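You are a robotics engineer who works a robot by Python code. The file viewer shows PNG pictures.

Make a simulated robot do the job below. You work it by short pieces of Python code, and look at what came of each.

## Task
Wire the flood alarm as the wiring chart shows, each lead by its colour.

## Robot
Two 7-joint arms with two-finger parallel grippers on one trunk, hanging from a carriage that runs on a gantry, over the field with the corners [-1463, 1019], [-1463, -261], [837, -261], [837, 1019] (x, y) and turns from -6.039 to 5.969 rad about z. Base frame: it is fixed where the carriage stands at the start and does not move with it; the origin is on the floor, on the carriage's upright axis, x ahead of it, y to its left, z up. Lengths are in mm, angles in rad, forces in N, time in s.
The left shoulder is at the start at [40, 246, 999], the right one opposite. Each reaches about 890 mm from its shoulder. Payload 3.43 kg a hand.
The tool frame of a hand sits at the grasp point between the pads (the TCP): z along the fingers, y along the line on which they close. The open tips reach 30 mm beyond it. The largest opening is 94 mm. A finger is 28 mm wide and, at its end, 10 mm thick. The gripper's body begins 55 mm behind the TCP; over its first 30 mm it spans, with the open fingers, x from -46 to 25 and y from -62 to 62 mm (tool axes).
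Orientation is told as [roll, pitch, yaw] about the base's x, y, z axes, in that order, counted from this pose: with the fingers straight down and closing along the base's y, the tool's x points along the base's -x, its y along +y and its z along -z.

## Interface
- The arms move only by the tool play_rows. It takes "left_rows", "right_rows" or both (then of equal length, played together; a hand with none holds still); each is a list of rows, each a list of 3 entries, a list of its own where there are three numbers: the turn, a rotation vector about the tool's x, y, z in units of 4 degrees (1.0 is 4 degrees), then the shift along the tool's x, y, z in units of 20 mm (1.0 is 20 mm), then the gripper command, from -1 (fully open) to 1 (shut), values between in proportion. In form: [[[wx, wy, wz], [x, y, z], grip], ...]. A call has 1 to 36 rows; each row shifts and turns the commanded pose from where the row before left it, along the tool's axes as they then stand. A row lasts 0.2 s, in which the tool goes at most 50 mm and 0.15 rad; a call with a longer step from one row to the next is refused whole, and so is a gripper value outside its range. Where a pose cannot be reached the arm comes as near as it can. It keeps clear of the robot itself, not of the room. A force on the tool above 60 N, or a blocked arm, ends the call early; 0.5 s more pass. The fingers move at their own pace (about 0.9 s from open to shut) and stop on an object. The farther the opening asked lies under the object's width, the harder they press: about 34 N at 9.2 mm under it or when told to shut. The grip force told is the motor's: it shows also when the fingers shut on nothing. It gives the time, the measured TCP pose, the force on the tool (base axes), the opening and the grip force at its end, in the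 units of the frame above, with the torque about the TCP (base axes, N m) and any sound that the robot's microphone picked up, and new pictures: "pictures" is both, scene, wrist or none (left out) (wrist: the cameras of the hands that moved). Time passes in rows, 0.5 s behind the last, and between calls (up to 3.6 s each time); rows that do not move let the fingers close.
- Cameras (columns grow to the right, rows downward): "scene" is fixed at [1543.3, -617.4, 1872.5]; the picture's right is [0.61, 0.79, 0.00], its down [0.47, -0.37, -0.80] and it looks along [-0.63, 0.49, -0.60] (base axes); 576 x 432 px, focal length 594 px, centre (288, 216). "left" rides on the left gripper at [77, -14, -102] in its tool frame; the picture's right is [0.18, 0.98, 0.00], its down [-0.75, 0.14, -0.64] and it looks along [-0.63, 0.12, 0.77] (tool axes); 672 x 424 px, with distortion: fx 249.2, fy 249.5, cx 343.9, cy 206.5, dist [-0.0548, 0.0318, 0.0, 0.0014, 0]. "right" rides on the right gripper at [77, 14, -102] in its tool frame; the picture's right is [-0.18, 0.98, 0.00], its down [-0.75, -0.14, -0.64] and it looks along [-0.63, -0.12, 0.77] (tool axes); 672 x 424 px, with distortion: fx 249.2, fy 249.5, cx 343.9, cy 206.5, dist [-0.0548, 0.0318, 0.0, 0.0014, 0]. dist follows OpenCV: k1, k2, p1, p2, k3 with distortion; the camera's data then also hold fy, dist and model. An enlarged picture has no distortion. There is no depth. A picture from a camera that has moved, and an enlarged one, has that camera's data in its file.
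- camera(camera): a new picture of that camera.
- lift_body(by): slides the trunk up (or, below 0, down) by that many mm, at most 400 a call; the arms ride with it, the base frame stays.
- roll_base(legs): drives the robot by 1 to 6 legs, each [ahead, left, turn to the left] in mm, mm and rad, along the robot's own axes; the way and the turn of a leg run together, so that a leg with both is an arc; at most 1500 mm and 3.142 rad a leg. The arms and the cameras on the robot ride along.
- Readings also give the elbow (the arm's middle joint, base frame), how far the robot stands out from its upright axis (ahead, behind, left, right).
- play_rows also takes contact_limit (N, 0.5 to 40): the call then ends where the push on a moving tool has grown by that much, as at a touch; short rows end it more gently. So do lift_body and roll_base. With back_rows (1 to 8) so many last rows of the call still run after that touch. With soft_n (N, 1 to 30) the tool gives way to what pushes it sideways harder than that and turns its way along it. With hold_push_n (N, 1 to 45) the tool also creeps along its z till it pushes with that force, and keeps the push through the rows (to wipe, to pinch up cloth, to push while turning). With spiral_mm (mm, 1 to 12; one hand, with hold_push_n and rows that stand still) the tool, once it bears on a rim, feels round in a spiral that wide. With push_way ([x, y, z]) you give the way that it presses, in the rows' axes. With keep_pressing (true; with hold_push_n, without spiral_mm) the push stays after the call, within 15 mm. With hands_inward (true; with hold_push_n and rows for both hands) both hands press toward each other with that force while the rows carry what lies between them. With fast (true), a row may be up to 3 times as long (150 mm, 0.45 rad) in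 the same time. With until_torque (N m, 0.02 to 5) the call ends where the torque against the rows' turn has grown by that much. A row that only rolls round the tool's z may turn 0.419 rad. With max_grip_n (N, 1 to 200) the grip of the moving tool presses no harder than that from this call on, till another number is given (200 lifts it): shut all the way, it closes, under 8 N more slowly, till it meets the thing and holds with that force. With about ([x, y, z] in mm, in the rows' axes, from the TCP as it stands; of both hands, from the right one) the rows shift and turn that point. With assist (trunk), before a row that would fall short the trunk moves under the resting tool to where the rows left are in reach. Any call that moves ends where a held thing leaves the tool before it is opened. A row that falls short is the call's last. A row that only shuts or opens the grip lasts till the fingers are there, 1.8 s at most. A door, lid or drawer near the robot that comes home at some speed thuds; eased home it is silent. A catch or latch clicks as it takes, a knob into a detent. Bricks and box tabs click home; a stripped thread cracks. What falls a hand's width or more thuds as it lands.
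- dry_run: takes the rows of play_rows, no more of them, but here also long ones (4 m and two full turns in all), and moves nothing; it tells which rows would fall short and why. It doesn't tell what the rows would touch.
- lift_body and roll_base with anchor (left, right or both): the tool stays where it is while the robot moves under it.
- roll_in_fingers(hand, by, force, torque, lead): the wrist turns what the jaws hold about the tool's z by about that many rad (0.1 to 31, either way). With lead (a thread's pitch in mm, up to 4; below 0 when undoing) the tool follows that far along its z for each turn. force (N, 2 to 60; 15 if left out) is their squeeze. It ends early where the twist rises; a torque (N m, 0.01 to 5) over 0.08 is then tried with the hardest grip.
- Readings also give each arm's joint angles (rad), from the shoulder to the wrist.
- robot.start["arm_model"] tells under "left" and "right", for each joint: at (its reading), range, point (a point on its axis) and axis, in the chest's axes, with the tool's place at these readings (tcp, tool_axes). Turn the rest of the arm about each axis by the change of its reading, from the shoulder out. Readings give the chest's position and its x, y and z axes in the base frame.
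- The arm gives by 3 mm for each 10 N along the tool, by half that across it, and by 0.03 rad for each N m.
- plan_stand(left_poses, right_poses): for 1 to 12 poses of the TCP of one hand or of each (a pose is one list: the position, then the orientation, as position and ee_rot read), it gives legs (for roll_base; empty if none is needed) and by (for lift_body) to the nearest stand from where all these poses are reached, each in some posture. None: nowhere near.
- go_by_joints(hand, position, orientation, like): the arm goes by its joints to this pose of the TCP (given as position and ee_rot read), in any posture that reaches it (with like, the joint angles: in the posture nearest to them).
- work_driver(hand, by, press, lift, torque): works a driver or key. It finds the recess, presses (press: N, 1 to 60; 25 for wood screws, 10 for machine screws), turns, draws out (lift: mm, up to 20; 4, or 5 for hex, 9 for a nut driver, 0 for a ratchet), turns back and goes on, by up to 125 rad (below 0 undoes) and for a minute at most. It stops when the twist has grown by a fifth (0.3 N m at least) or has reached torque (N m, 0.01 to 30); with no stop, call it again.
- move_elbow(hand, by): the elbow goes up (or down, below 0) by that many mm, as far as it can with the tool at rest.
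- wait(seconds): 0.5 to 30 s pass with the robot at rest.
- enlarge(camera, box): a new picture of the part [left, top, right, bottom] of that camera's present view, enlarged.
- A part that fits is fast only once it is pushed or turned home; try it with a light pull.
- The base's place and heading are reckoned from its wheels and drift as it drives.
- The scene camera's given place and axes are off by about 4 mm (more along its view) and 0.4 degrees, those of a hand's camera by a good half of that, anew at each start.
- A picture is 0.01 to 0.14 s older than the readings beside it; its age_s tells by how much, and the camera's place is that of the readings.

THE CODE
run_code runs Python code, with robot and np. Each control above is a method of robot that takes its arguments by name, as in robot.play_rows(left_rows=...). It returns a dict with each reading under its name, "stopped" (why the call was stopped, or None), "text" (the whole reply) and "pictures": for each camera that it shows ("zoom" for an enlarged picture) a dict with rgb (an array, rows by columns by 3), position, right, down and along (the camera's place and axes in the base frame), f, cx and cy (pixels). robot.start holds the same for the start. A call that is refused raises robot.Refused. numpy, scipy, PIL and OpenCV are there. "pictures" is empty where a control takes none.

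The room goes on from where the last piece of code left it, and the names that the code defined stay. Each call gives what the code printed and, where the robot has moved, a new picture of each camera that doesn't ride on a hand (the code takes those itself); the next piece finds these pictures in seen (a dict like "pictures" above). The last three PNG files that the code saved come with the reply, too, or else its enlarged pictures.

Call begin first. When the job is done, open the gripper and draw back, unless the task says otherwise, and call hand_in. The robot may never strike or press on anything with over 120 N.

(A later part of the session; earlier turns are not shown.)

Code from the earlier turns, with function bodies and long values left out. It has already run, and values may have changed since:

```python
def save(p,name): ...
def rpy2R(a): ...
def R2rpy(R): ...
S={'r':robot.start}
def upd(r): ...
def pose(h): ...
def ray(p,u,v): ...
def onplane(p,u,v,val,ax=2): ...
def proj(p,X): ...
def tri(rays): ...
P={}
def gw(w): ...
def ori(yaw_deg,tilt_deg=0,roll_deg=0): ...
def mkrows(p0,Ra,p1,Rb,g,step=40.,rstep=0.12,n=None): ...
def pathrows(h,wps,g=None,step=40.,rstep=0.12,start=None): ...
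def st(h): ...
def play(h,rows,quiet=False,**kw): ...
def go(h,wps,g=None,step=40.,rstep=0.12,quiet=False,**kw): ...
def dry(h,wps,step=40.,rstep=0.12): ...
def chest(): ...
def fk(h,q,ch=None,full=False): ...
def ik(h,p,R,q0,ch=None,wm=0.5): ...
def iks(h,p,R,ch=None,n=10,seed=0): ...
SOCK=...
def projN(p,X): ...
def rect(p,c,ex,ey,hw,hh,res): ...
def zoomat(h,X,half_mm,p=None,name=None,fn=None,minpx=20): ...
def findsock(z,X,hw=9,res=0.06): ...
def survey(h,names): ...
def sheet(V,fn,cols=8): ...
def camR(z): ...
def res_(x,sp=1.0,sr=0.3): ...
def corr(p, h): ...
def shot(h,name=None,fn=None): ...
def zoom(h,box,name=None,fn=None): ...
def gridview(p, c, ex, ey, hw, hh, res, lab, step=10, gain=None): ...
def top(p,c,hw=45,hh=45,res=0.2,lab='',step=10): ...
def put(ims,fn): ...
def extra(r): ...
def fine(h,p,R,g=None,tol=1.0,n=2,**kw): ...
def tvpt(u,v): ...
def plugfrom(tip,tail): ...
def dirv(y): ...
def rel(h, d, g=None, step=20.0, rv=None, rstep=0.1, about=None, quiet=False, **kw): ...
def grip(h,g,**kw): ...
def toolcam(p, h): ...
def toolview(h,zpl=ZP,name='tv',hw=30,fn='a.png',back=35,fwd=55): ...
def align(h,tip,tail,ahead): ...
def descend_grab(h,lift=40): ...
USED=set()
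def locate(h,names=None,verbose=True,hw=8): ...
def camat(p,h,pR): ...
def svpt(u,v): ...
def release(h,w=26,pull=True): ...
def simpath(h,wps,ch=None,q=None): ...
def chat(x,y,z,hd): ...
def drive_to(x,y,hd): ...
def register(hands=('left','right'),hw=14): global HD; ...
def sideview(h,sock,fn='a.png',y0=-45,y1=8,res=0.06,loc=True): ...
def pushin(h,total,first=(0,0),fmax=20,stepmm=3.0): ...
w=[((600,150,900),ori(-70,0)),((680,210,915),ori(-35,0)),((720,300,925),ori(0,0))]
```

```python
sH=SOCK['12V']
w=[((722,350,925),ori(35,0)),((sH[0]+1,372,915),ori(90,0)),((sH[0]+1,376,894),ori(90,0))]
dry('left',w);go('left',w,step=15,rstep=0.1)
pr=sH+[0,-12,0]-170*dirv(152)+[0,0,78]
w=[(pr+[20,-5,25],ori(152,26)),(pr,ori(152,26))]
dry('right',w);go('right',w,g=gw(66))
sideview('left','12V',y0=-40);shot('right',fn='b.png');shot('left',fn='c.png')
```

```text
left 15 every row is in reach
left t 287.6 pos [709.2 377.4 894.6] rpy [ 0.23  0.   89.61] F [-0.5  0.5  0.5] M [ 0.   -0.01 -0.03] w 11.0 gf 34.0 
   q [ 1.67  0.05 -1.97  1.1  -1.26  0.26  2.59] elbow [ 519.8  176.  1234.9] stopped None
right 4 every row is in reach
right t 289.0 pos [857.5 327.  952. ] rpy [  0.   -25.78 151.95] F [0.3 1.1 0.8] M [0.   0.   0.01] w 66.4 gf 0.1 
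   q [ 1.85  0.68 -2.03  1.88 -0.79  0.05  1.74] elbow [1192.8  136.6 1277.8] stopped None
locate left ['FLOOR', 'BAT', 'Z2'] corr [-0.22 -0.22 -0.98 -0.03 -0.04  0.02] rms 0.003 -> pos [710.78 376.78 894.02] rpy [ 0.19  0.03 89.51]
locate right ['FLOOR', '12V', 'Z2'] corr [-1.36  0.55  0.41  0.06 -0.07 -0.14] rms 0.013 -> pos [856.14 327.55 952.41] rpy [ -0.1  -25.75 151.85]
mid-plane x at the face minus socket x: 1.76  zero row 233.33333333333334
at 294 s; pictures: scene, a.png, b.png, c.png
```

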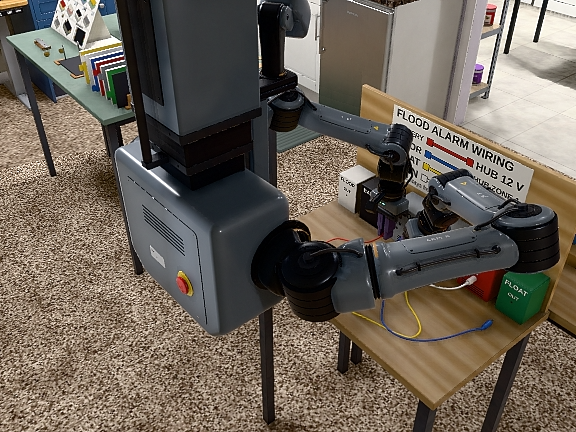

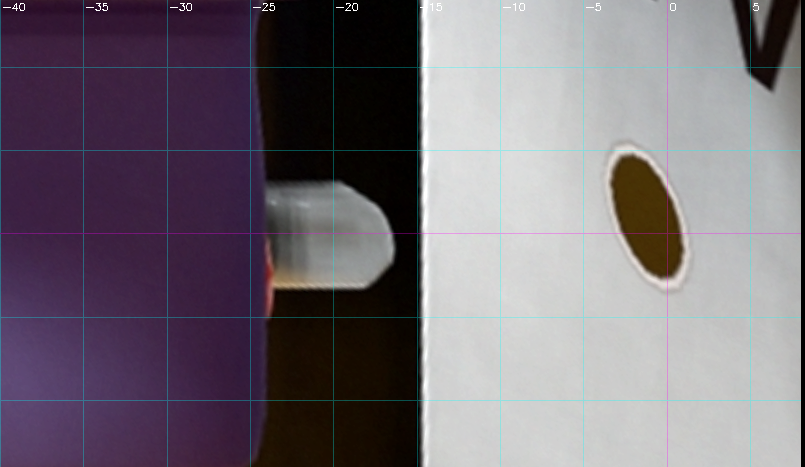

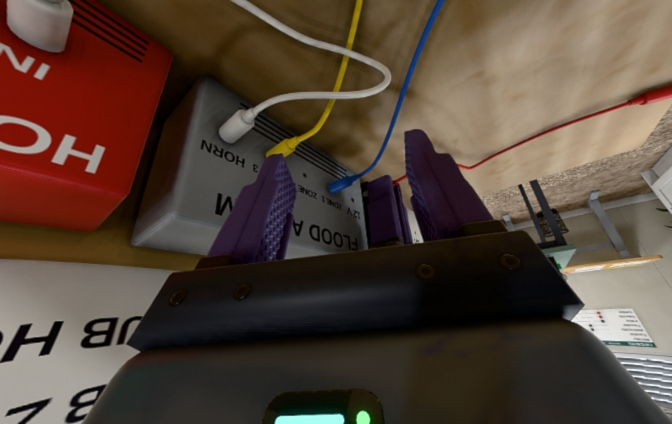

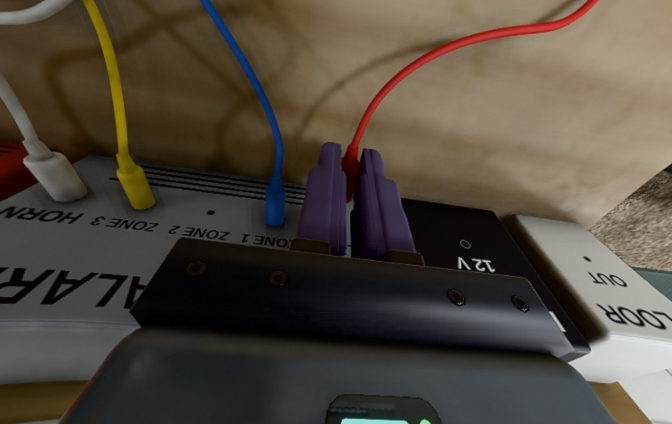

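```python
rel('left',(-1.7,13,0.1),step=5)
sideview('left','12V',y0=-30)
```

```text
left t 294.9 pos [709.2 389.8 894.5] rpy [ 0.29  0.   89.5 ] F [ 0.  -0.7 -0.3] M [-0.05  0.02  0.01] w 11.0 gf 34.2 
   q [ 1.66  0.02 -1.99  1.01 -1.26  0.29  2.54] elbow [ 527.2  174.4 1234.6] stopped None
locate left ['FLOOR', 'BAT', 'Z2'] corr [ 0.38 -0.31 -0.6  -0.02 -0.1  -0.05] rms 0.033 -> pos [709.58 389.49 893.9 ] rpy [ 0.18  0.02 89.45]
locate right ['FLOOR', '12V', 'Z2'] corr [-1.22  0.32  0.26  0.04 -0.12 -0.09] rms 0.016 -> pos [856.18 327.32 952.26] rpy [ -0.21 -25.81 151.9 ]
mid-plane x at the face minus socket x: 0.49  zero row 233.33333333333334
at 297 s; pictures: scene, a.png
```

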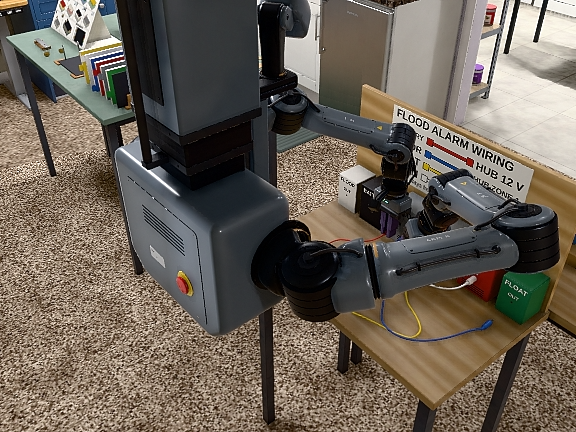

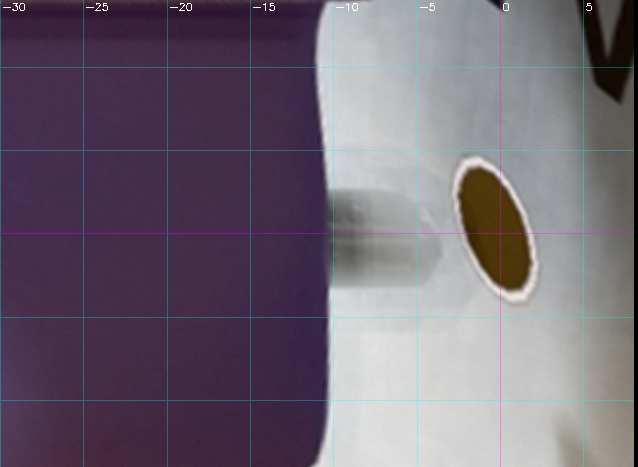

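```python
pushin('left',9,first=(-0.4,0.2),fmax=8)
sideview('left','12V',y0=-30)
```

```text
cmd 3.0 pos [707.7 392.6 895.2] F [-0.6 -0.1 -0.2] w 11.0
  cmd 6.0 pos [708.4 395.  895.6] F [ 0.3 -1.4  3. ] w 11.0
  cmd 9.0 pos [708.4 396.1 896.1] F [ 0.2 -3.8  1.7] w 11.0
left t 300.5 pos [708.4 396.1 896.1] rpy [ 0.17  0.17 89.44] F [ 0.2 -3.8  1.7] M [-0.05 -0.01 -0.02] w 11.0 gf 34.1 
   q [ 1.65  0.   -2.    0.96 -1.26  0.31  2.51] elbow [ 535.1  176.2 1231.8] stopped None
locate left ['FLOOR', 'BAT', 'Z2'] corr [ 0.89 -0.08 -1.88 -0.04  0.01 -0.02] rms 0.008 -> pos [709.29 396.02 894.22] rpy [ 0.18  0.21 89.42]
locate right ['FLOOR', 'Z2'] corr [-1.21  0.23  0.36  0.04 -0.18 -0.04] rms 0.009 -> pos [856.19 327.03 952.26] rpy [ -0.13 -25.76 151.85]
mid-plane x at the face minus socket x: 0.16  zero row 233.33333333333334
at 301 s; pictures: scene, a.png
```

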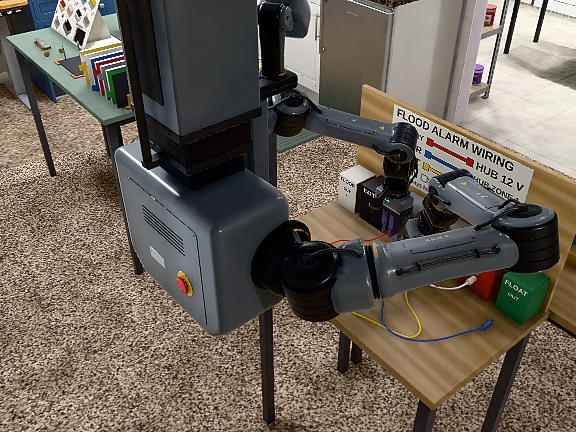

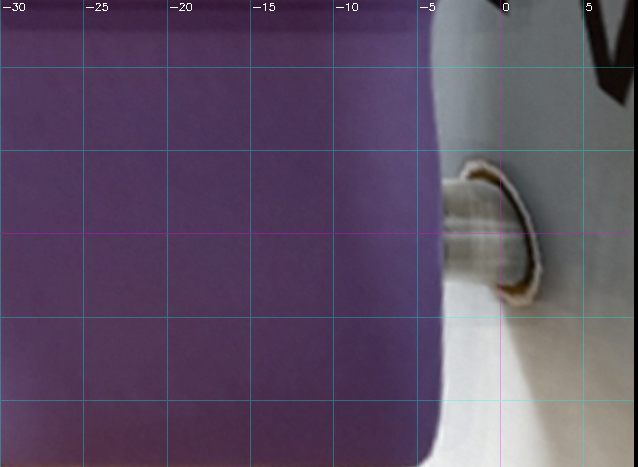

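```python
ok=pushin('left',18,fmax=22);print(ok)
if ok:
    release('left',w=26);rel('left',(0,-3,50),step=12);USED.add('12V')
zoomat('right',SOCK['12V']+[0,-15,0],22,fn='a.png')
```

```text
cmd 3.0 pos [708.4 397.4 895.8] F [-0.8 -7.2  4.8] w 11.0
  cmd 6.0 pos [708.4 398.  894.4] F [ -1.9 -10.1   3.4] w 11.0
   >> heard: snap
  cmd 9.0 pos [708.6 402.3 894.7] F [-1.4 -8.9  3.1] w 11.0
  cmd 12.0 pos [708.7 404.  895.4] F [ -2.5 -13.7   5. ] w 11.0
  cmd 15.0 pos [708.6 404.1 895.5] F [ -1.1 -18.7   6.8] w 11.0
left t 306.6 pos [708.6 404.1 895.5] rpy [ 0.17  1.26 89.55] F [ -1.1 -18.7   6.8] M [-0.27  0.    0.04] w 11.0 gf 34.2 
   q [ 1.65 -0.05 -2.03  0.85 -1.28  0.37  2.46] elbow [ 553.2  176.3 1226.1] stopped None
True
   y 404.1 F [-2.7, -16.1, 6.1]
   y 403.9 F [-0.3, -11.3, 4.6]
   y 403.8 F [0.7, -4.8, 2.4]
   y 403.7 F [-0.1, -2.2, 2.8]
   y 403.7 F [-0.3, -1.6, 2.0]
   y 403.6 F [0.0, 2.6, -0.9]
left t 309.7 pos [708.6 403.6 894.9] rpy [ 0.11 -0.06 89.55] F [ 0.6  2.6 -1.2] M [ 0.01  0.   -0.03] w 11.0 gf 34.7 
   q [ 1.65 -0.02 -2.    0.91 -1.26  0.32  2.49] elbow [ 541.6  174.5 1229. ] stopped None
left t 310.9 pos [708.7 403.5 895. ] rpy [ 0.11 -0.06 89.55] F [-0.7  1.   0.6] M [0.01 0.01 0.  ] w 26.0 gf 0.0 
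   q [ 1.65 -0.02 -2.    0.91 -1.26  0.32  2.49] elbow [ 542.5  173.6 1229.3] stopped None
left t 312.4 pos [708.1 400.1 945. ] rpy [ 0.11  0.   89.78] F [-0.2  0.7  0.4] M [-0.02  0.01 -0.02] w 26.0 gf 0.1 
   q [ 1.75  0.   -2.01  0.99 -1.3   0.39  2.53] elbow [ 536.5  170.4 1265.8] stopped None
at 312 s; pictures: scene, a.png
```

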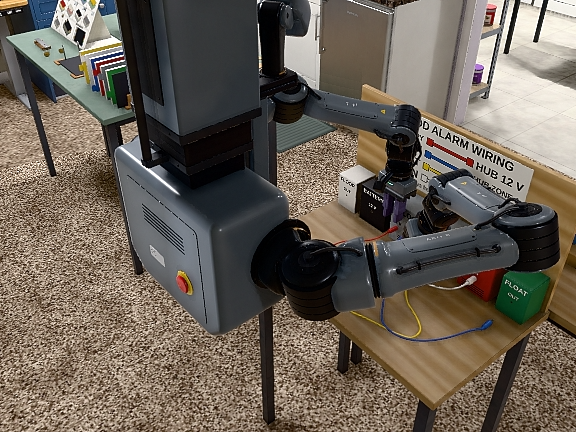

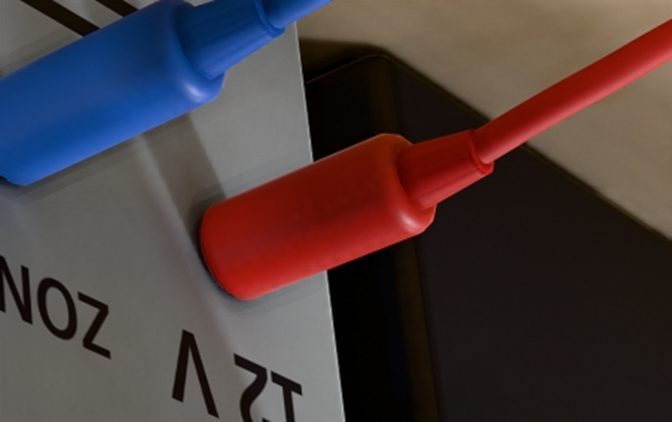

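```python
go('right',[((960,300,1010),ori(130,10)),((900,200,1010),ori(100,-5))],quiet=True)
go('left',[((640,330,1000),ori(80,0)),((560,190,1000),ori(75,-5))],quiet=True)
shot('left','l7');shot('right','r7',fn='c.png')
put([top(P['l7'],(600,220,826),hw=180,hh=150,res=0.45,step=20)],'a.png');put([top(P['r7'],(900,240,826),hw=250,hh=170,res=0.55,step=50)],'b.png')
```

```text
at 317 s; pictures: scene, c.png, a.png, b.png
```

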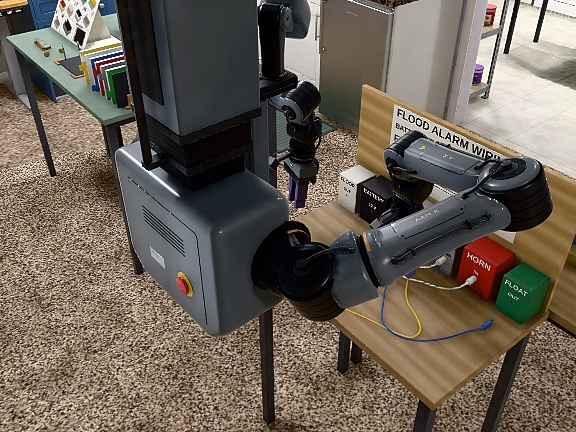

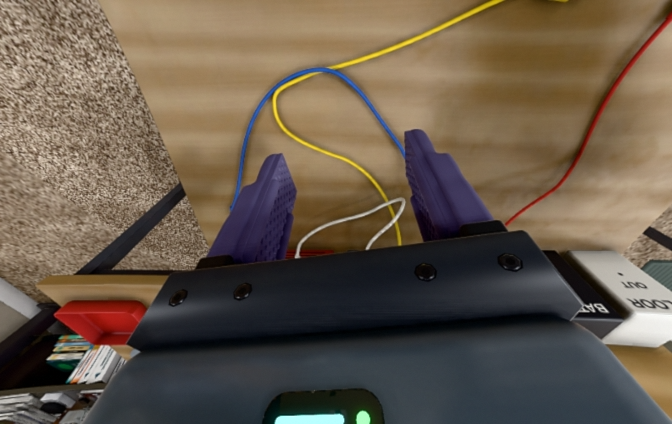

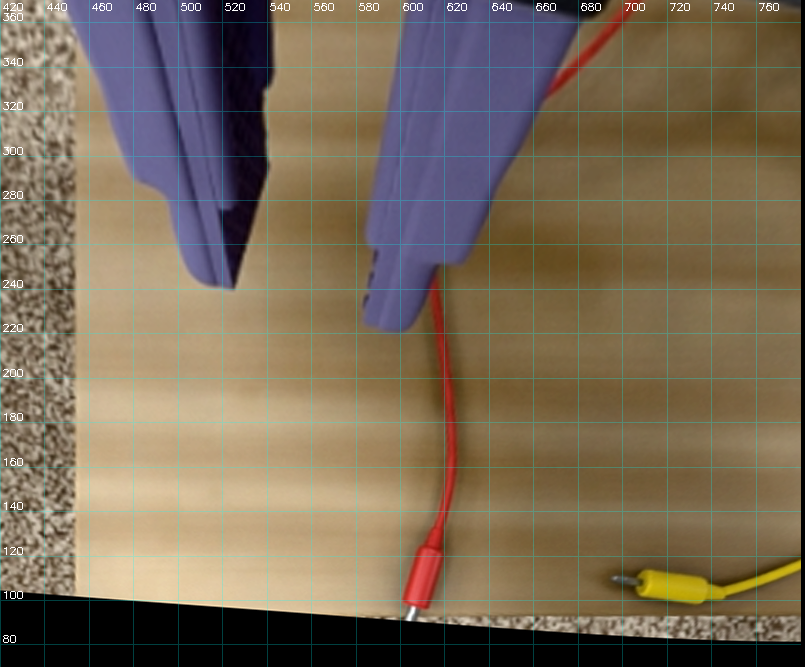

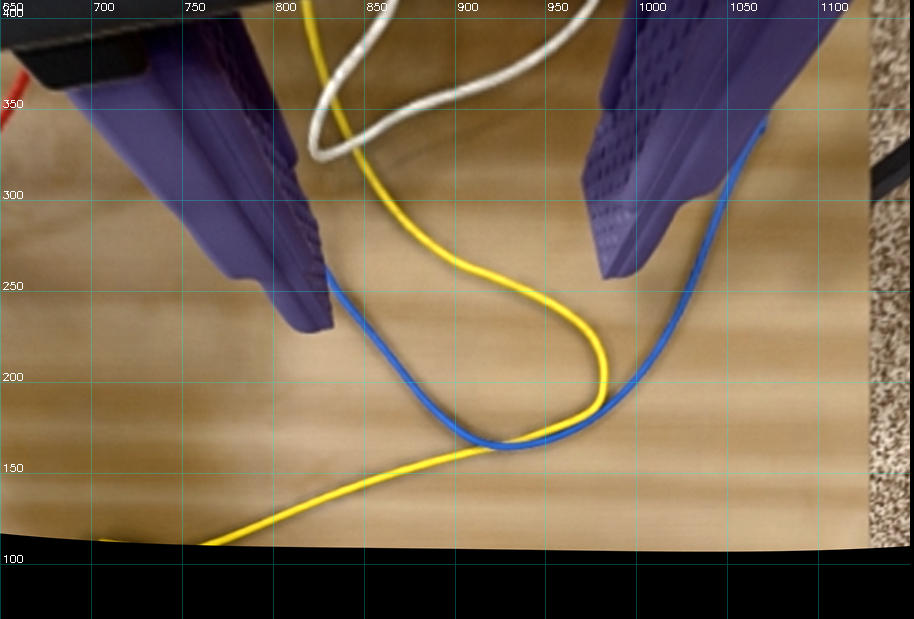

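```python
go('left',[((470,250,1010),ori(50,10))],quiet=True)
w=[((725,105,960),ori(172,0)),((725,105,885),ori(172,0))]
dry('right',w);go('right',w,g=gw(30))
toolview('right',fn='a.png');shot('right',fn='b.png')
```

```text
right 13 every row is in reach
right t 321.6 pos [727.3 102.9 887. ] rpy [  0.    -0.17 171.89] F [ 0.   0.7 -0.3] M [0.01 0.01 0.01] w 30.4 gf 0.2 
   q [ 1.86 -0.04 -2.04  2.05 -1.02  0.06  2.21] elbow [ 961.1  179.1 1301.2] stopped None
at 322 s; pictures: scene, a.png, b.png
```

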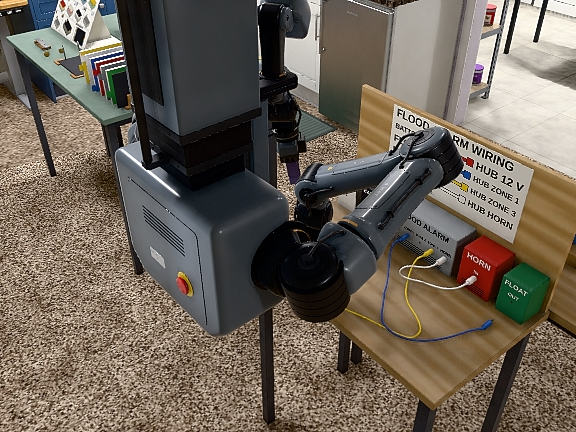

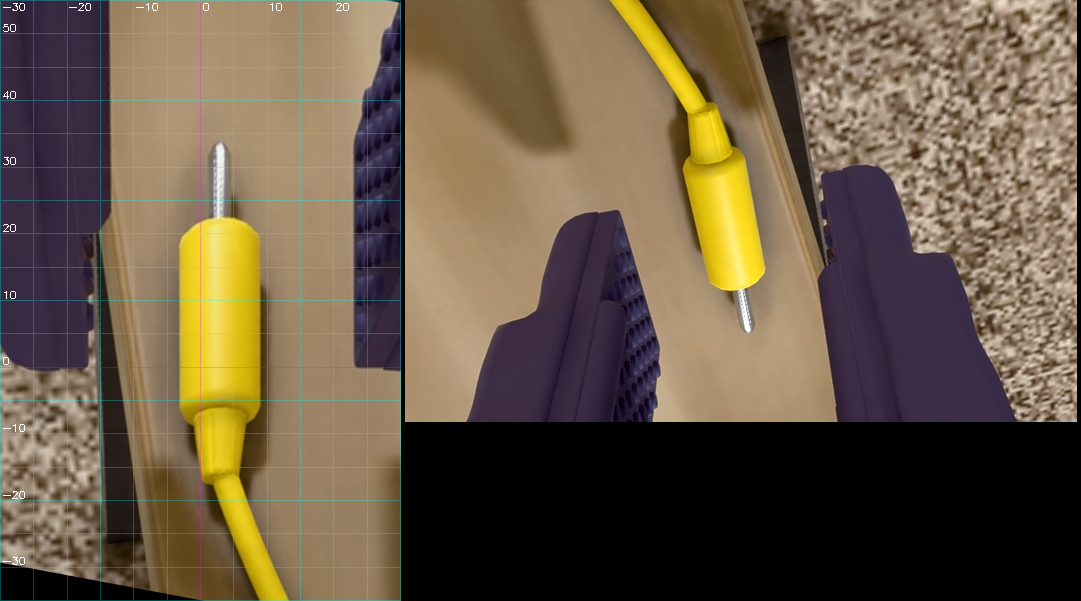

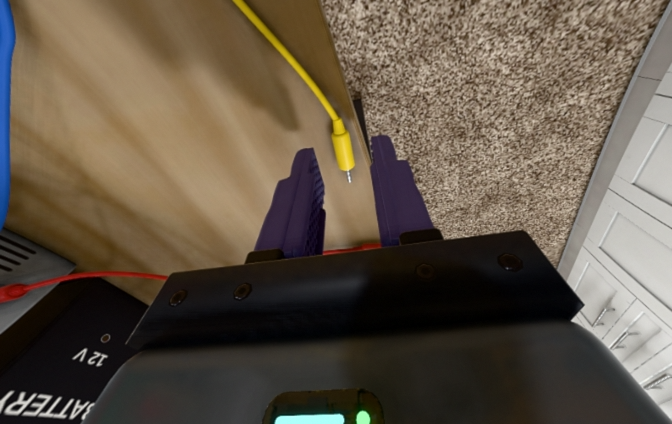

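```python
align('right',(220-5,141),(220-5,478),32)
descend_grab('right',lift=12)
go('right',[((718,162,860),ori(165,0))],step=15)
rel('right',(0,0,-13),step=1.5,contact_limit=3)
grip('right',gw(30));rel('right',(0,0,45),step=15)
toolview('right',fn='a.png')
go('right',[((760,200,980),ori(180,0))],quiet=True)
ch=chat(545,-215,1218,90)
simpath('right',[((610,112,950),ori(255,0)),((610,112,850),ori(255,0)),((500,220,920),ori(190,0)),((560,330,925),ori(130,0)),((611,370,894),ori(90,0)),((611,406,894),ori(90,0)),((506,370,894),ori(90,0)),((506,406,894),ori(90,0))],ch)
simpath('left',[((450,339,900),ori(25,40)),((345,339,900),ori(25,40))],ch)
```

```text
tip [694.11 109.9  829.  ] yaw 171.9 len 50.6
right t 322.1 pos [724.9 106.7 886.3] rpy [  0.    -0.17 171.89] F [-0.7 -0.5 -0.2] M [0.   0.01 0.  ] w 30.4 gf 0.1 
   q [ 1.86 -0.04 -2.04  2.04 -1.02  0.06  2.2 ] elbow [ 959.7  178.4 1300. ] stopped None
   >> stopped in row 8 (right hand): the force on the tool changed by as much as was asked; the commanded pose now lies on the row's line, as far along as the tool got
right t 324.9 pos [722.9 106.  849. ] rpy [  0.    -0.17 171.89] F [-0.4 -0.3 -0.2] M [-0.01 -0.02 -0.02] w 30.4 gf 0.2 
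   q [ 1.8  -0.08 -2.11  1.98 -0.98  0.    2.17] elbow [ 948.   182.2 1277.2] stopped stopped in row 8 (right hand): the force on the tool changed by as much as was asked; the commanded pose now lies on the row's line, as far along as the tool got
right t 326.2 pos [723.  106.1 849. ] rpy [  0.    -0.17 171.89] F [-0.5 -0.6  0.2] M [ 0.03 -0.01  0.02] w 10.7 gf 33.8 
   q [ 1.8  -0.08 -2.11  1.98 -0.98  0.    2.17] elbow [ 950.9  186.1 1274. ] stopped None
right t 326.8 pos [722.2 107.1 862. ] rpy [  0.    -0.17 171.89] F [ 0.4 -0.7  1. ] M [0.   0.02 0.02] w 10.7 gf 33.7 
   q [ 1.81 -0.07 -2.09  2.   -0.99  0.02  2.18] elbow [ 949.4  184.1 1284. ] stopped None
right t 327.9 pos [718.5 160.3 861. ] rpy [ -0.11   0.29 165.07] F [0.4 0.9 0.7] M [ 0.01  0.   -0.01] w 10.7 gf 34.3 
   q [ 1.8  -0.04 -2.1   1.84 -1.    0.09  2.14] elbow [ 960.3  183.5 1279.3] stopped None
   >> stopped in row 9 (right hand): the force on the tool changed by as much as was asked; the commanded pose now lies on the row's line, as far along as the tool got
right t 330.3 pos [720.  161.7 850.2] rpy [  0.     0.29 165.07] F [-0.3  0.1  1. ] M [ 0.01 -0.01  0.  ] w 10.7 gf 33.5 
   q [ 1.78 -0.05 -2.12  1.83 -0.98  0.07  2.14] elbow [ 957.8  185.8 1274.7] stopped stopped in row 9 (right hand): the force on the tool changed by as much as was asked; the commanded pose now lies on the row's line, as far along as the tool got
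right t 331.1 pos [720.  161.7 850.2] rpy [  0.     0.29 165.07] F [-0.4 -0.6  1.2] M [0.01 0.02 0.  ] w 29.8 gf 0.0 
   q [ 1.78 -0.05 -2.12  1.83 -0.98  0.07  2.14] elbow [ 957.8  185.8 1274.7] stopped None
right t 332.2 pos [718.6 160.  895.4] rpy [ -0.11   0.29 165.07] F [ 0.7  0.1 -0.1] M [0.   0.01 0.02] w 29.8 gf 0.1 
   q [ 1.86 -0.01 -2.04  1.89 -1.04  0.13  2.17] elbow [ 969.2  181.1 1303.9] stopped None
right [610. 112. 950.] q [ 2.01  0.3  -2.03  2.25 -1.07  0.14  0.58] err 0.0 margin 0.26
right [610. 112. 850.] q [ 1.72  0.27 -2.09  2.12 -1.09 -0.12  0.47] err 0.0 margin 0.32
right [500. 220. 920.] q [ 1.87 -0.02 -2.03  1.63 -1.09  0.27  1.47] err 0.0 margin 0.38
right [560. 330. 925.] q [ 1.81  0.04 -2.07  1.29 -1.16  0.36  2.14] err 0.0 margin 0.31
right [611. 370. 894.] q [ 1.68  0.1  -2.01  1.1  -1.23  0.28  2.6 ] err 0.0 margin 0.24
right [611. 406. 894.] q [ 1.64 -0.02 -2.06  0.82 -1.25  0.39  2.45] err 0.0 margin 0.22
right [506. 370. 894.] q [ 1.63 -0.23 -2.05  0.73 -1.27  0.4   2.58] err 0.0 margin 0.17
right [506. 406. 894.] q [ 1.64 -0.39 -2.52  0.52 -1.    0.84  2.72] err 0.2 margin 0.01
left [450. 339. 900.] q [ 1.22  0.77 -1.42  1.7  -0.83 -0.06  1.23] err 0.0 margin 0.37
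left [345. 339. 900.] q [ 1.21  0.98 -1.41  1.69 -0.83  0.11  1.09] err 0.0 margin 0.63
at 333 s; pictures: scene, a.png
```

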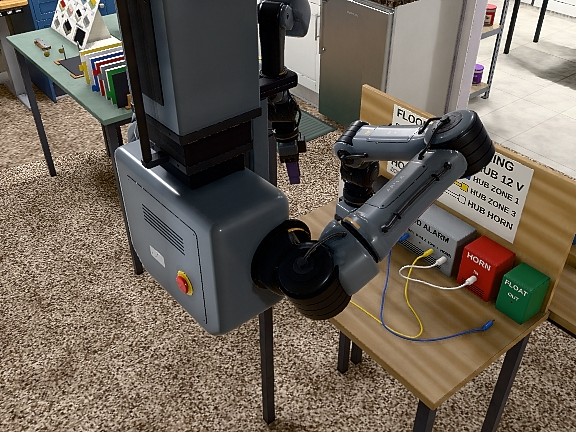

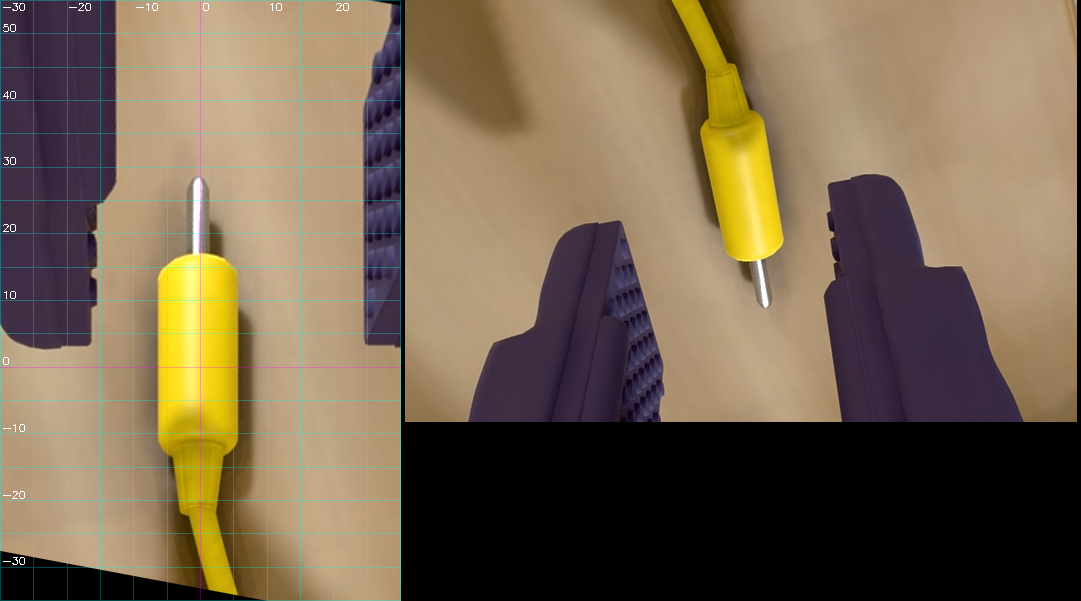

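```python
go('right',[((880,270,1010),ori(120,15))],quiet=True)
drive_to(545,-210,90)
go('left',[((400,300,985),ori(55,20))],quiet=True);go('right',[((700,290,995),ori(105,20))],quiet=True)
register()
go('left',[((300,300,1000),ori(35,20))],quiet=True)
w=[((650,200,990),ori(180,0)),((611,113,950),ori(255,0)),((611,113,885),ori(255,0))]
dry('right',w);go('right',w,g=gw(30))
toolview('right',fn='a.png');shot('right',fn='b.png')
```

```text
base [552.5, -210.8, 1.567] 89.782486497 [555.3, -209.5, 1218.4] None
   left BAT [-1.7   0.    0.44]
   left Z2 [-2.24  0.    0.08]
   right FLOOR [ 0.01  0.   -0.46]
   right Z2 [ 0.55  0.   -0.55]
register 4 [-0.06  0.2  -0.12 -0.03 -0.4   0.69 -0.42  0.4  -0.69 -0.04] rms 0.061581722441944306
right 25 every row is in reach
right t 346.2 pos [610.2 111.7 887. ] rpy [   0.11    0.4  -104.85] F [ 0.3  0.4 -0.2] M [0.01 0.02 0.04] w 29.8 gf 0.1 
   q [ 1.98  0.15 -2.22  2.19 -0.88  0.02  0.6 ] elbow [ 827.1  147.4 1337.2] stopped None
at 346 s; pictures: scene, a.png, b.png
```

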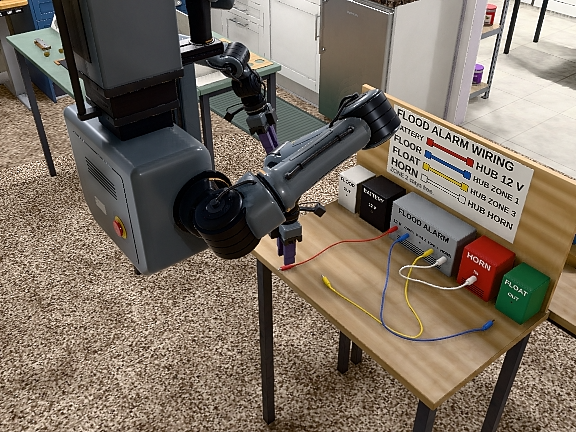

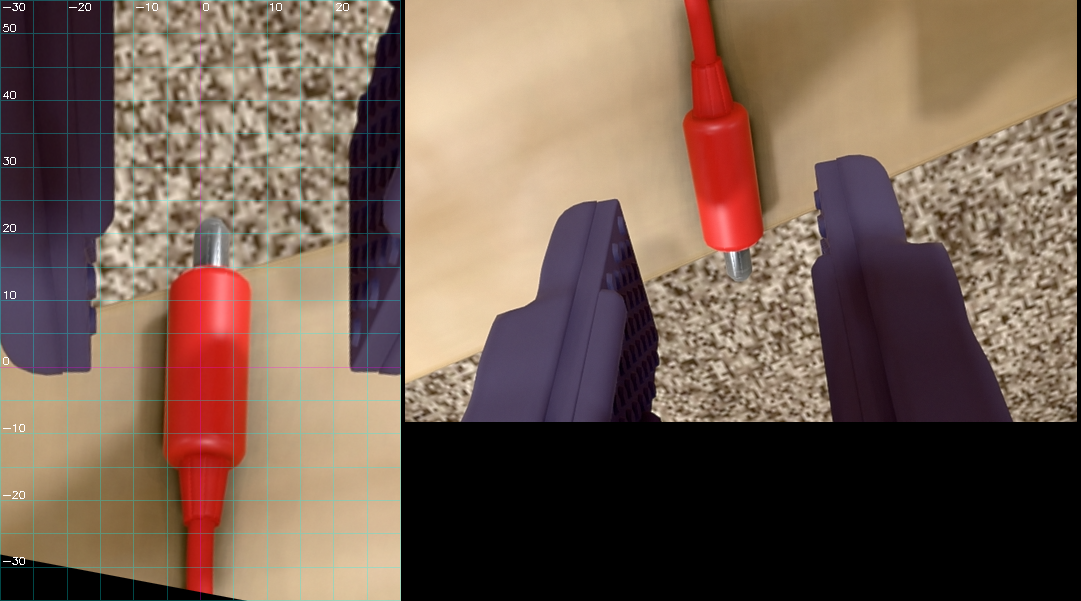

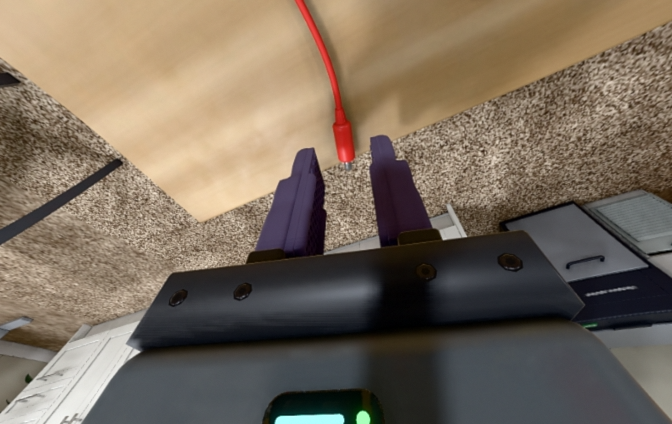

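```python
align('right',(213,217),(202,522),28)
descend_grab('right',lift=25)
sH=SOCK['BAT']
w=[((595,150,905),ori(240,0)),((540,230,915),ori(195,0)),((545,310,915),ori(140,0)),((600,355,905),ori(100,0)),((sH[0],376,894),ori(90,0))]
dry('right',w);go('right',w,step=20,rstep=0.1)
pl=sH+[0,-12,0]-175*dirv(25)+[0,0,25]
w=[(pl,ori(25,40))]
dry('left',w);go('left',w,g=gw(66))
sideview('right','BAT',y0=-40);shot('right',fn='b.png')
```

```text
tip [602.56  90.5  829.  ] yaw -106.9 len 45.8
right t 346.9 pos [610.2 118.7 886.6] rpy [  -0.06   -0.06 -106.86] F [ 0.1  0.3 -0.1] M [0.   0.02 0.02] w 29.8 gf 0.0 
   q [ 1.98  0.16 -2.22  2.18 -0.88  0.03  0.61] elbow [ 831.   148.9 1334.2] stopped None
   >> stopped in row 8 (right hand): the force on the tool changed by as much as was asked; the commanded pose now lies on the row's line, as far along as the tool got
right t 349.7 pos [613.3 117.4 850.5] rpy [  -0.06    0.06 -106.91] F [-0.9  0.   0.2] M [-0.01 -0.01  0.01] w 29.8 gf 0.3 
   q [ 1.85  0.17 -2.23  2.12 -0.91 -0.06  0.56] elbow [ 831.4  157.8 1294.2] stopped stopped in row 8 (right hand): the force on the tool changed by as much as was asked; the commanded pose now lies on the row's line, as far along as the tool got
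right t 350.9 pos [613.  118.6 851. ] rpy [  -0.17   -0.06 -106.91] F [ 0.7 -0.8  0.1] M [0.02 0.01 0.04] w 11.0 gf 34.0 
   q [ 1.85  0.17 -2.23  2.12 -0.91 -0.06  0.56] elbow [ 831.2  159.9 1293.6] stopped None
right t 351.7 pos [612.5 117.6 874.5] rpy [  -0.17   -0.06 -106.91] F [ 0.7  0.2 -0.6] M [0.01 0.02 0.02] w 11.0 gf 34.0 
   q [ 1.9   0.19 -2.19  2.16 -0.93 -0.01  0.58] elbow [ 839.8  155.2 1310.9] stopped None
right 25 every row is in reach
right t 358.2 pos [611.7 375.5 895.5] rpy [-0.34  0.   90.18] F [ 0.  -0.2 -0.3] M [ 0.   -0.02 -0.02] w 11.0 gf 34.3 
   q [ 1.66  0.08 -1.97  1.06 -1.27  0.26  2.57] elbow [ 799.1  171.7 1234.7] stopped None
left 5 every row is in reach
left t 359.7 pos [452.6 338.6 894.6] rpy [  0.06 -39.94  25.15] F [-0.6 -1.1  0.3] M [ 0.01 -0.03 -0.02] w 66.2 gf 0.1 
   q [ 1.65  0.73 -2.09  1.76 -0.41  0.06  1.46] elbow [ 101.4  103.1 1231.2] stopped None
locate right ['FLOOR', 'Z2'] corr [ 0.37 -0.37 -1.91 -0.07  0.03  0.01] rms 0.005 -> pos [611.37 376.03 894.09] rpy [-0.2  -0.05 90.31]
locate left ['BAT'] corr [ 1.32 -1.86  1.28  0.04 -0.16 -0.28] rms 0.012 -> pos [453.92 336.74 895.88] rpy [  0.02 -40.1   24.89]
mid-plane x at the face minus socket x: -0.48  zero row 233.33333333333334
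at 360 s; pictures: scene, a.png, b.png
```

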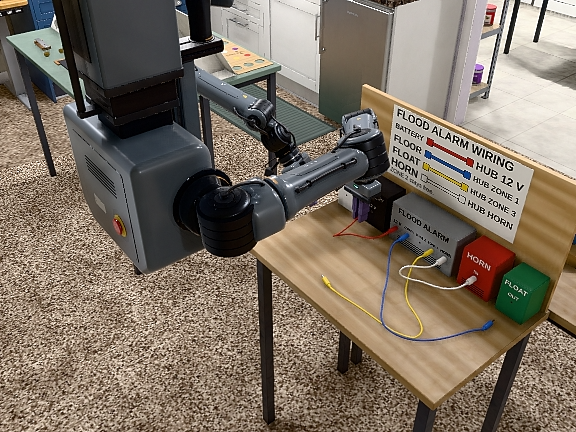

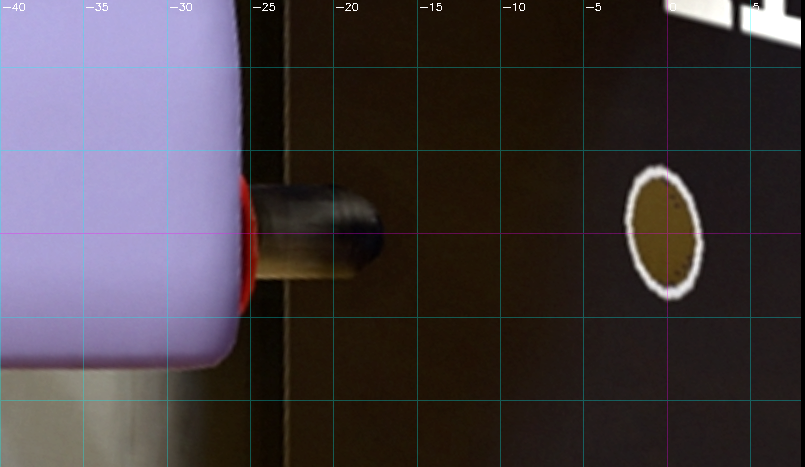

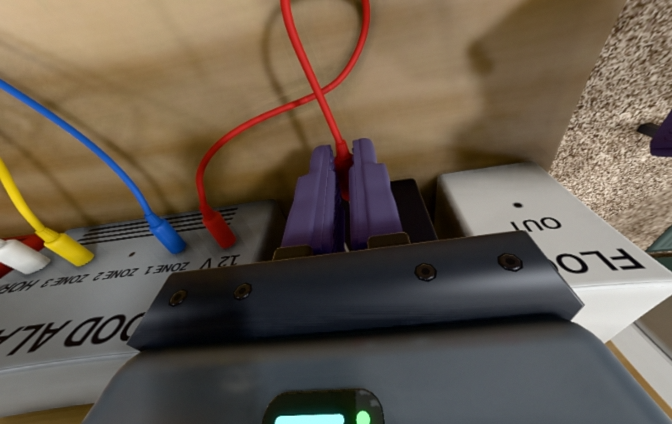

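```python
rel('right',(0.5,14,-0.1),step=5)
sideview('right','BAT',y0=-30)
```

```text
right t 360.5 pos [612.  390.5 894.5] rpy [-0.23  0.   90.18] F [-0.4 -0.3 -0.3] M [-0.01  0.03  0.  ] w 11.0 gf 34.1 
   q [ 1.64  0.04 -2.    0.95 -1.26  0.3   2.51] elbow [ 783.2  171.6 1237. ] stopped None
locate right ['FLOOR', 'Z2'] corr [-0.39 -0.36 -0.57 -0.02  0.04  0.04] rms 0.002 -> pos [611.61 390.14 893.93] rpy [-0.19  0.02 90.22]
locate left ['BAT'] corr [ 1.36 -1.92  1.34  0.05 -0.17 -0.29] rms 0.012 -> pos [454.06 336.48 895.94] rpy [ -0.1  -40.17  25.06]
mid-plane x at the face minus socket x: -0.12  zero row 233.33333333333334
at 361 s; pictures: scene, a.png
```

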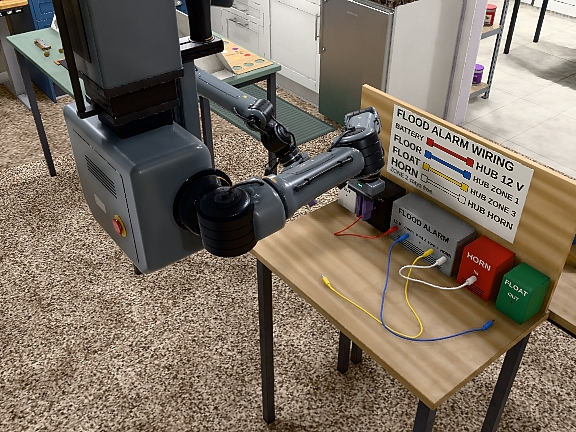

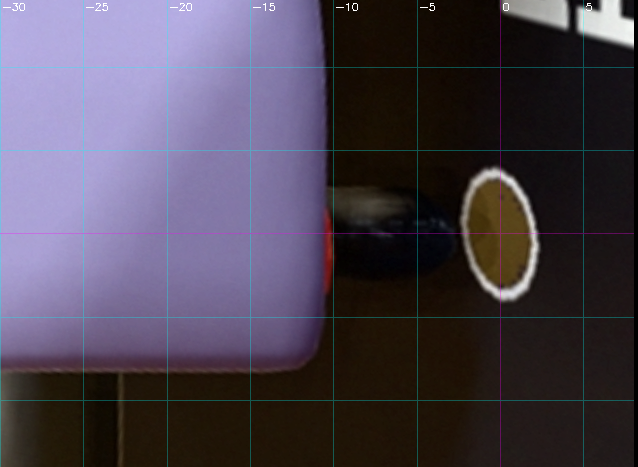

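```python
pushin('right',6,fmax=8)
ok=False
if S['r']['right_contact_force'][1]>-6.5:
    ok=pushin('right',21,fmax=20);print(ok)
if ok:
    release('right',w=26);rel('right',(0,-3,50),step=12);USED.add('BAT')
zoomat('left',SOCK['BAT']+[0,-15,0],22,fn='a.png')
```

```text
cmd 3.0 pos [611.8 393.  896.3] F [ 0.4 -0.6  0.4] w 11.0
  cmd 6.0 pos [612.5 395.3 895.5] F [ 0.6 -2.4 -0.5] w 11.0
right t 362.8 pos [612.5 395.3 895.5] rpy [-0.29  0.11 89.84] F [ 0.6 -2.4 -0.5] M [ 0.   -0.03 -0.07] w 11.0 gf 33.7 
   q [ 1.64  0.02 -2.    0.91 -1.26  0.31  2.5 ] elbow [ 777.2  167.  1229.3] stopped None
  cmd 3.0 pos [612.5 397.9 894.8] F [ 2.3 -4.2  2. ] w 11.0
  cmd 6.0 pos [611.7 397.9 894.5] F [ 2.6 -7.7  2.9] w 11.0
   >> heard: snap
  cmd 9.0 pos [611.8 403.2 895.1] F [ 0.9 -8.4  5.4] w 11.0
  cmd 12.0 pos [611.9 403.1 895.9] F [  2.4 -10.2   4.9] w 11.0
  cmd 15.0 pos [611.9 403.3 896. ] F [  3.1 -17.    6.5] w 11.0
right t 368.2 pos [611.9 403.3 896. ] rpy [-0.57  1.09 89.61] F [  3.1 -17.    6.5] M [-0.23 -0.1  -0.06] w 11.0 gf 34.0 
   q [ 1.62 -0.05 -2.04  0.78 -1.28  0.38  2.44] elbow [ 757.5  168.  1224.5] stopped None
True
   y 403.3 F [3.8, -13.0, 5.3]
   y 403.1 F [0.3, -5.5, 0.9]
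   y 403.0 F [1.0, -3.6, 1.3]
   y 403.0 F [1.9, -2.3, 0.5]
   y 402.9 F [0.4, 1.9, -1.0]
right t 371.0 pos [612.  402.9 895.7] rpy [-0.29  0.11 89.78] F [ 0.2 -0.3 -0.9] M [-0.01 -0.02  0.02] w 11.0 gf 33.9 
   q [ 1.63 -0.02 -2.02  0.83 -1.27  0.34  2.46] elbow [ 764.9  167.2 1227.7] stopped None
right t 371.8 pos [610.4 403.  894.6] rpy [-0.29  0.11 89.78] F [-0.2 -0.1  0.3] M [0.   0.02 0.  ] w 25.7 gf 0.1 
   q [ 1.63 -0.02 -2.02  0.83 -1.27  0.34  2.46] elbow [ 768.5  168.5 1228. ] stopped None
right t 373.4 pos [612.9 401.  942.6] rpy [-0.29  0.11 89.78] F [-0.5 -0.3  0.3] M [-0.01  0.02 -0.02] w 25.7 gf 0.0 
   q [ 1.72  0.01 -2.03  0.92 -1.3   0.39  2.5 ] elbow [ 777.6  167.1 1263.3] stopped None
at 373 s; pictures: scene, a.png
```

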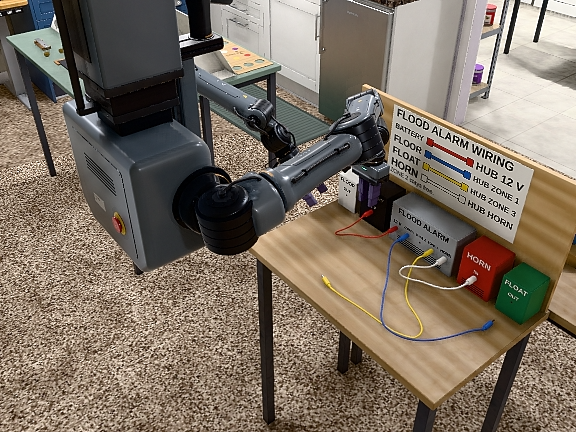

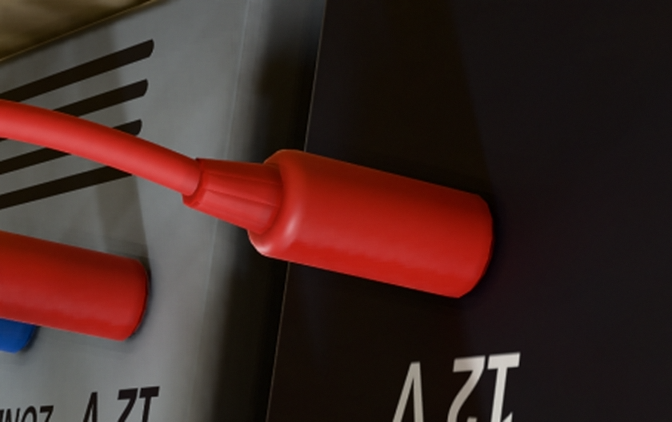

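```python
go('right',[((640,350,1000),ori(90,0)),((800,300,1010),ori(90,10))],quiet=True)
go('left',[((380,300,1000),ori(30,25))],quiet=True)
ch=chat(500,-175,1218,90)
simpath('right',[((1070,355,950),ori(70,0)),((1070,355,850),ori(70,0)),((900,300,980),ori(110,0)),((700,260,980),ori(150,0)),((520,300,950),ori(120,0)),((506,370,894),ori(90,0)),((506,406,894),ori(90,0))],ch)
simpath('left',[((345,339,900),ori(25,40))],ch)
drive_to(500,-175,90)
w=[((1000,320,1000),ori(75,0)),((1068,350,930),ori(72,0))]
dry('right',w);go('right',w,g=gw(30))
toolview('right',fn='a.png');shot('right',fn='b.png')
```

```text
right [1070.  355.  950.] q [ 1.88  0.96 -2.2   1.04 -1.33  0.34  1.98] err 0.0 margin 0.13
right [1070.  355.  850.] q [ 1.55  0.94 -1.97  0.92 -1.23  0.24  1.94] err 0.0 margin 0.19
right [900. 300. 980.] q [ 2.12  1.02 -2.24  1.76 -1.33  0.24  1.9 ] err 0.0 margin 0.14
right [700. 260. 980.] q [ 2.09  0.66 -2.14  2.04 -1.18  0.25  1.84] err 0.0 margin 0.18
right [520. 300. 950.] q [ 1.91  0.15 -2.03  1.64 -1.15  0.3   2.53] err 0.0 margin 0.32
right [506. 370. 894.] q [ 1.68  0.03 -1.97  1.2  -1.24  0.24  2.76] err 0.0 margin 0.23
right [506. 406. 894.] q [ 1.65 -0.06 -2.    0.96 -1.25  0.31  2.62] err 0.0 margin 0.21
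left [345. 339. 900.] q [ 1.15  0.97 -1.37  1.86 -0.82 -0.03  1.19] err 0.0 margin 0.52
base [503.0, -173.3, 1.572] 90.06896539456541 [502.2, -175.1, 1221.5] None
right 10 every row is in reach
right t 380.2 pos [1067.9  349.5  930.4] rpy [ 0.    0.06 72.02] F [-0.5 -0.2 -0.3] M [ 0.03 -0.01  0.02] w 30.0 gf 0.0 
   q [ 1.9   0.95 -2.3   1.09 -1.24  0.38  2.01] elbow [1012.6   74.  1267. ] stopped None
at 380 s; pictures: scene, a.png, b.png
```

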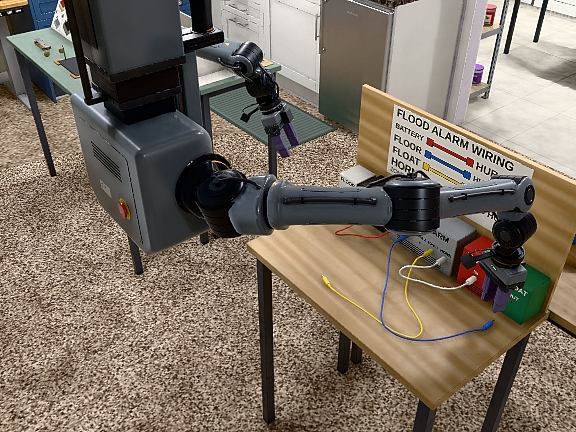

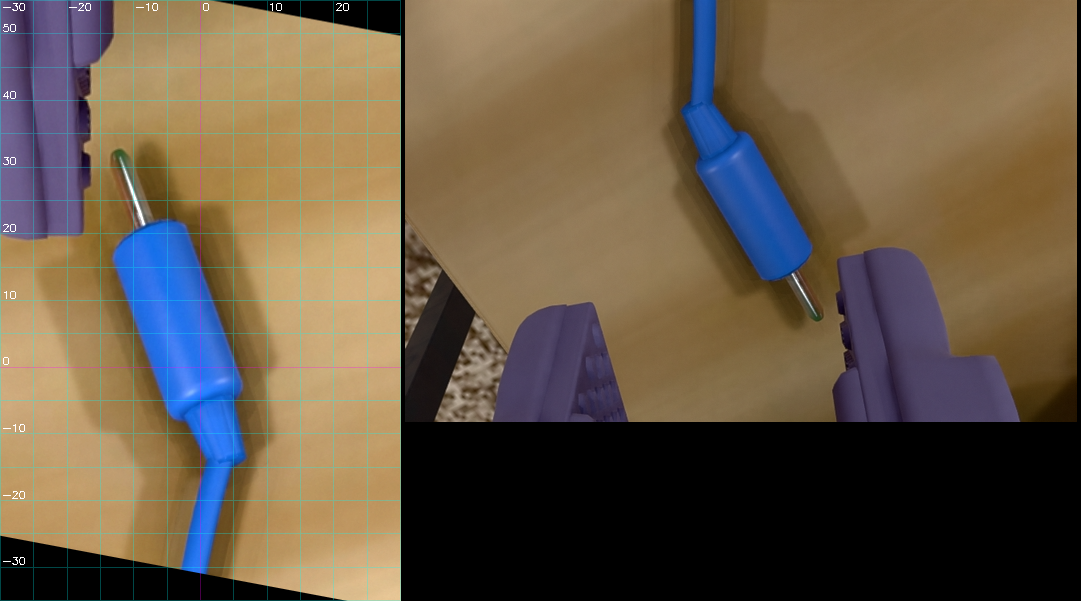

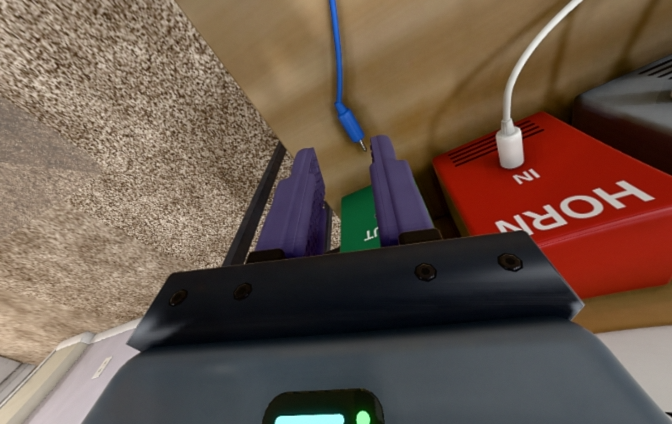

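```python
align('right',(118,150),(227,460),32)
rel('right',(0,0,885-pose('right')[0][2]),step=15)
toolview('right',fn='a.png')
```

```text
tip [1066.23  384.21  829.  ] yaw 91.4 len 49.3
right t 381.4 pos [1067.   354.8  930.9] rpy [-0.11  0.11 91.39] F [ 0.2 -0.9 -0.1] M [-0.04  0.02 -0.02] w 30.0 gf 0.1 
   q [ 1.91  0.93 -2.35  1.08 -1.22  0.41  1.69] elbow [1006.6   78.8 1271.9] stopped None
right t 382.6 pos [1068.5  353.9  882.8] rpy [ 0.    0.17 91.21] F [ 0.3 -0.7  0.4] M [ 0.   -0.02 -0.04] w 30.0 gf 0.0 
   q [ 1.75  0.93 -2.25  1.03 -1.16  0.36  1.68] elbow [1008.7   87.1 1242.4] stopped None
at 383 s; pictures: scene, a.png
```

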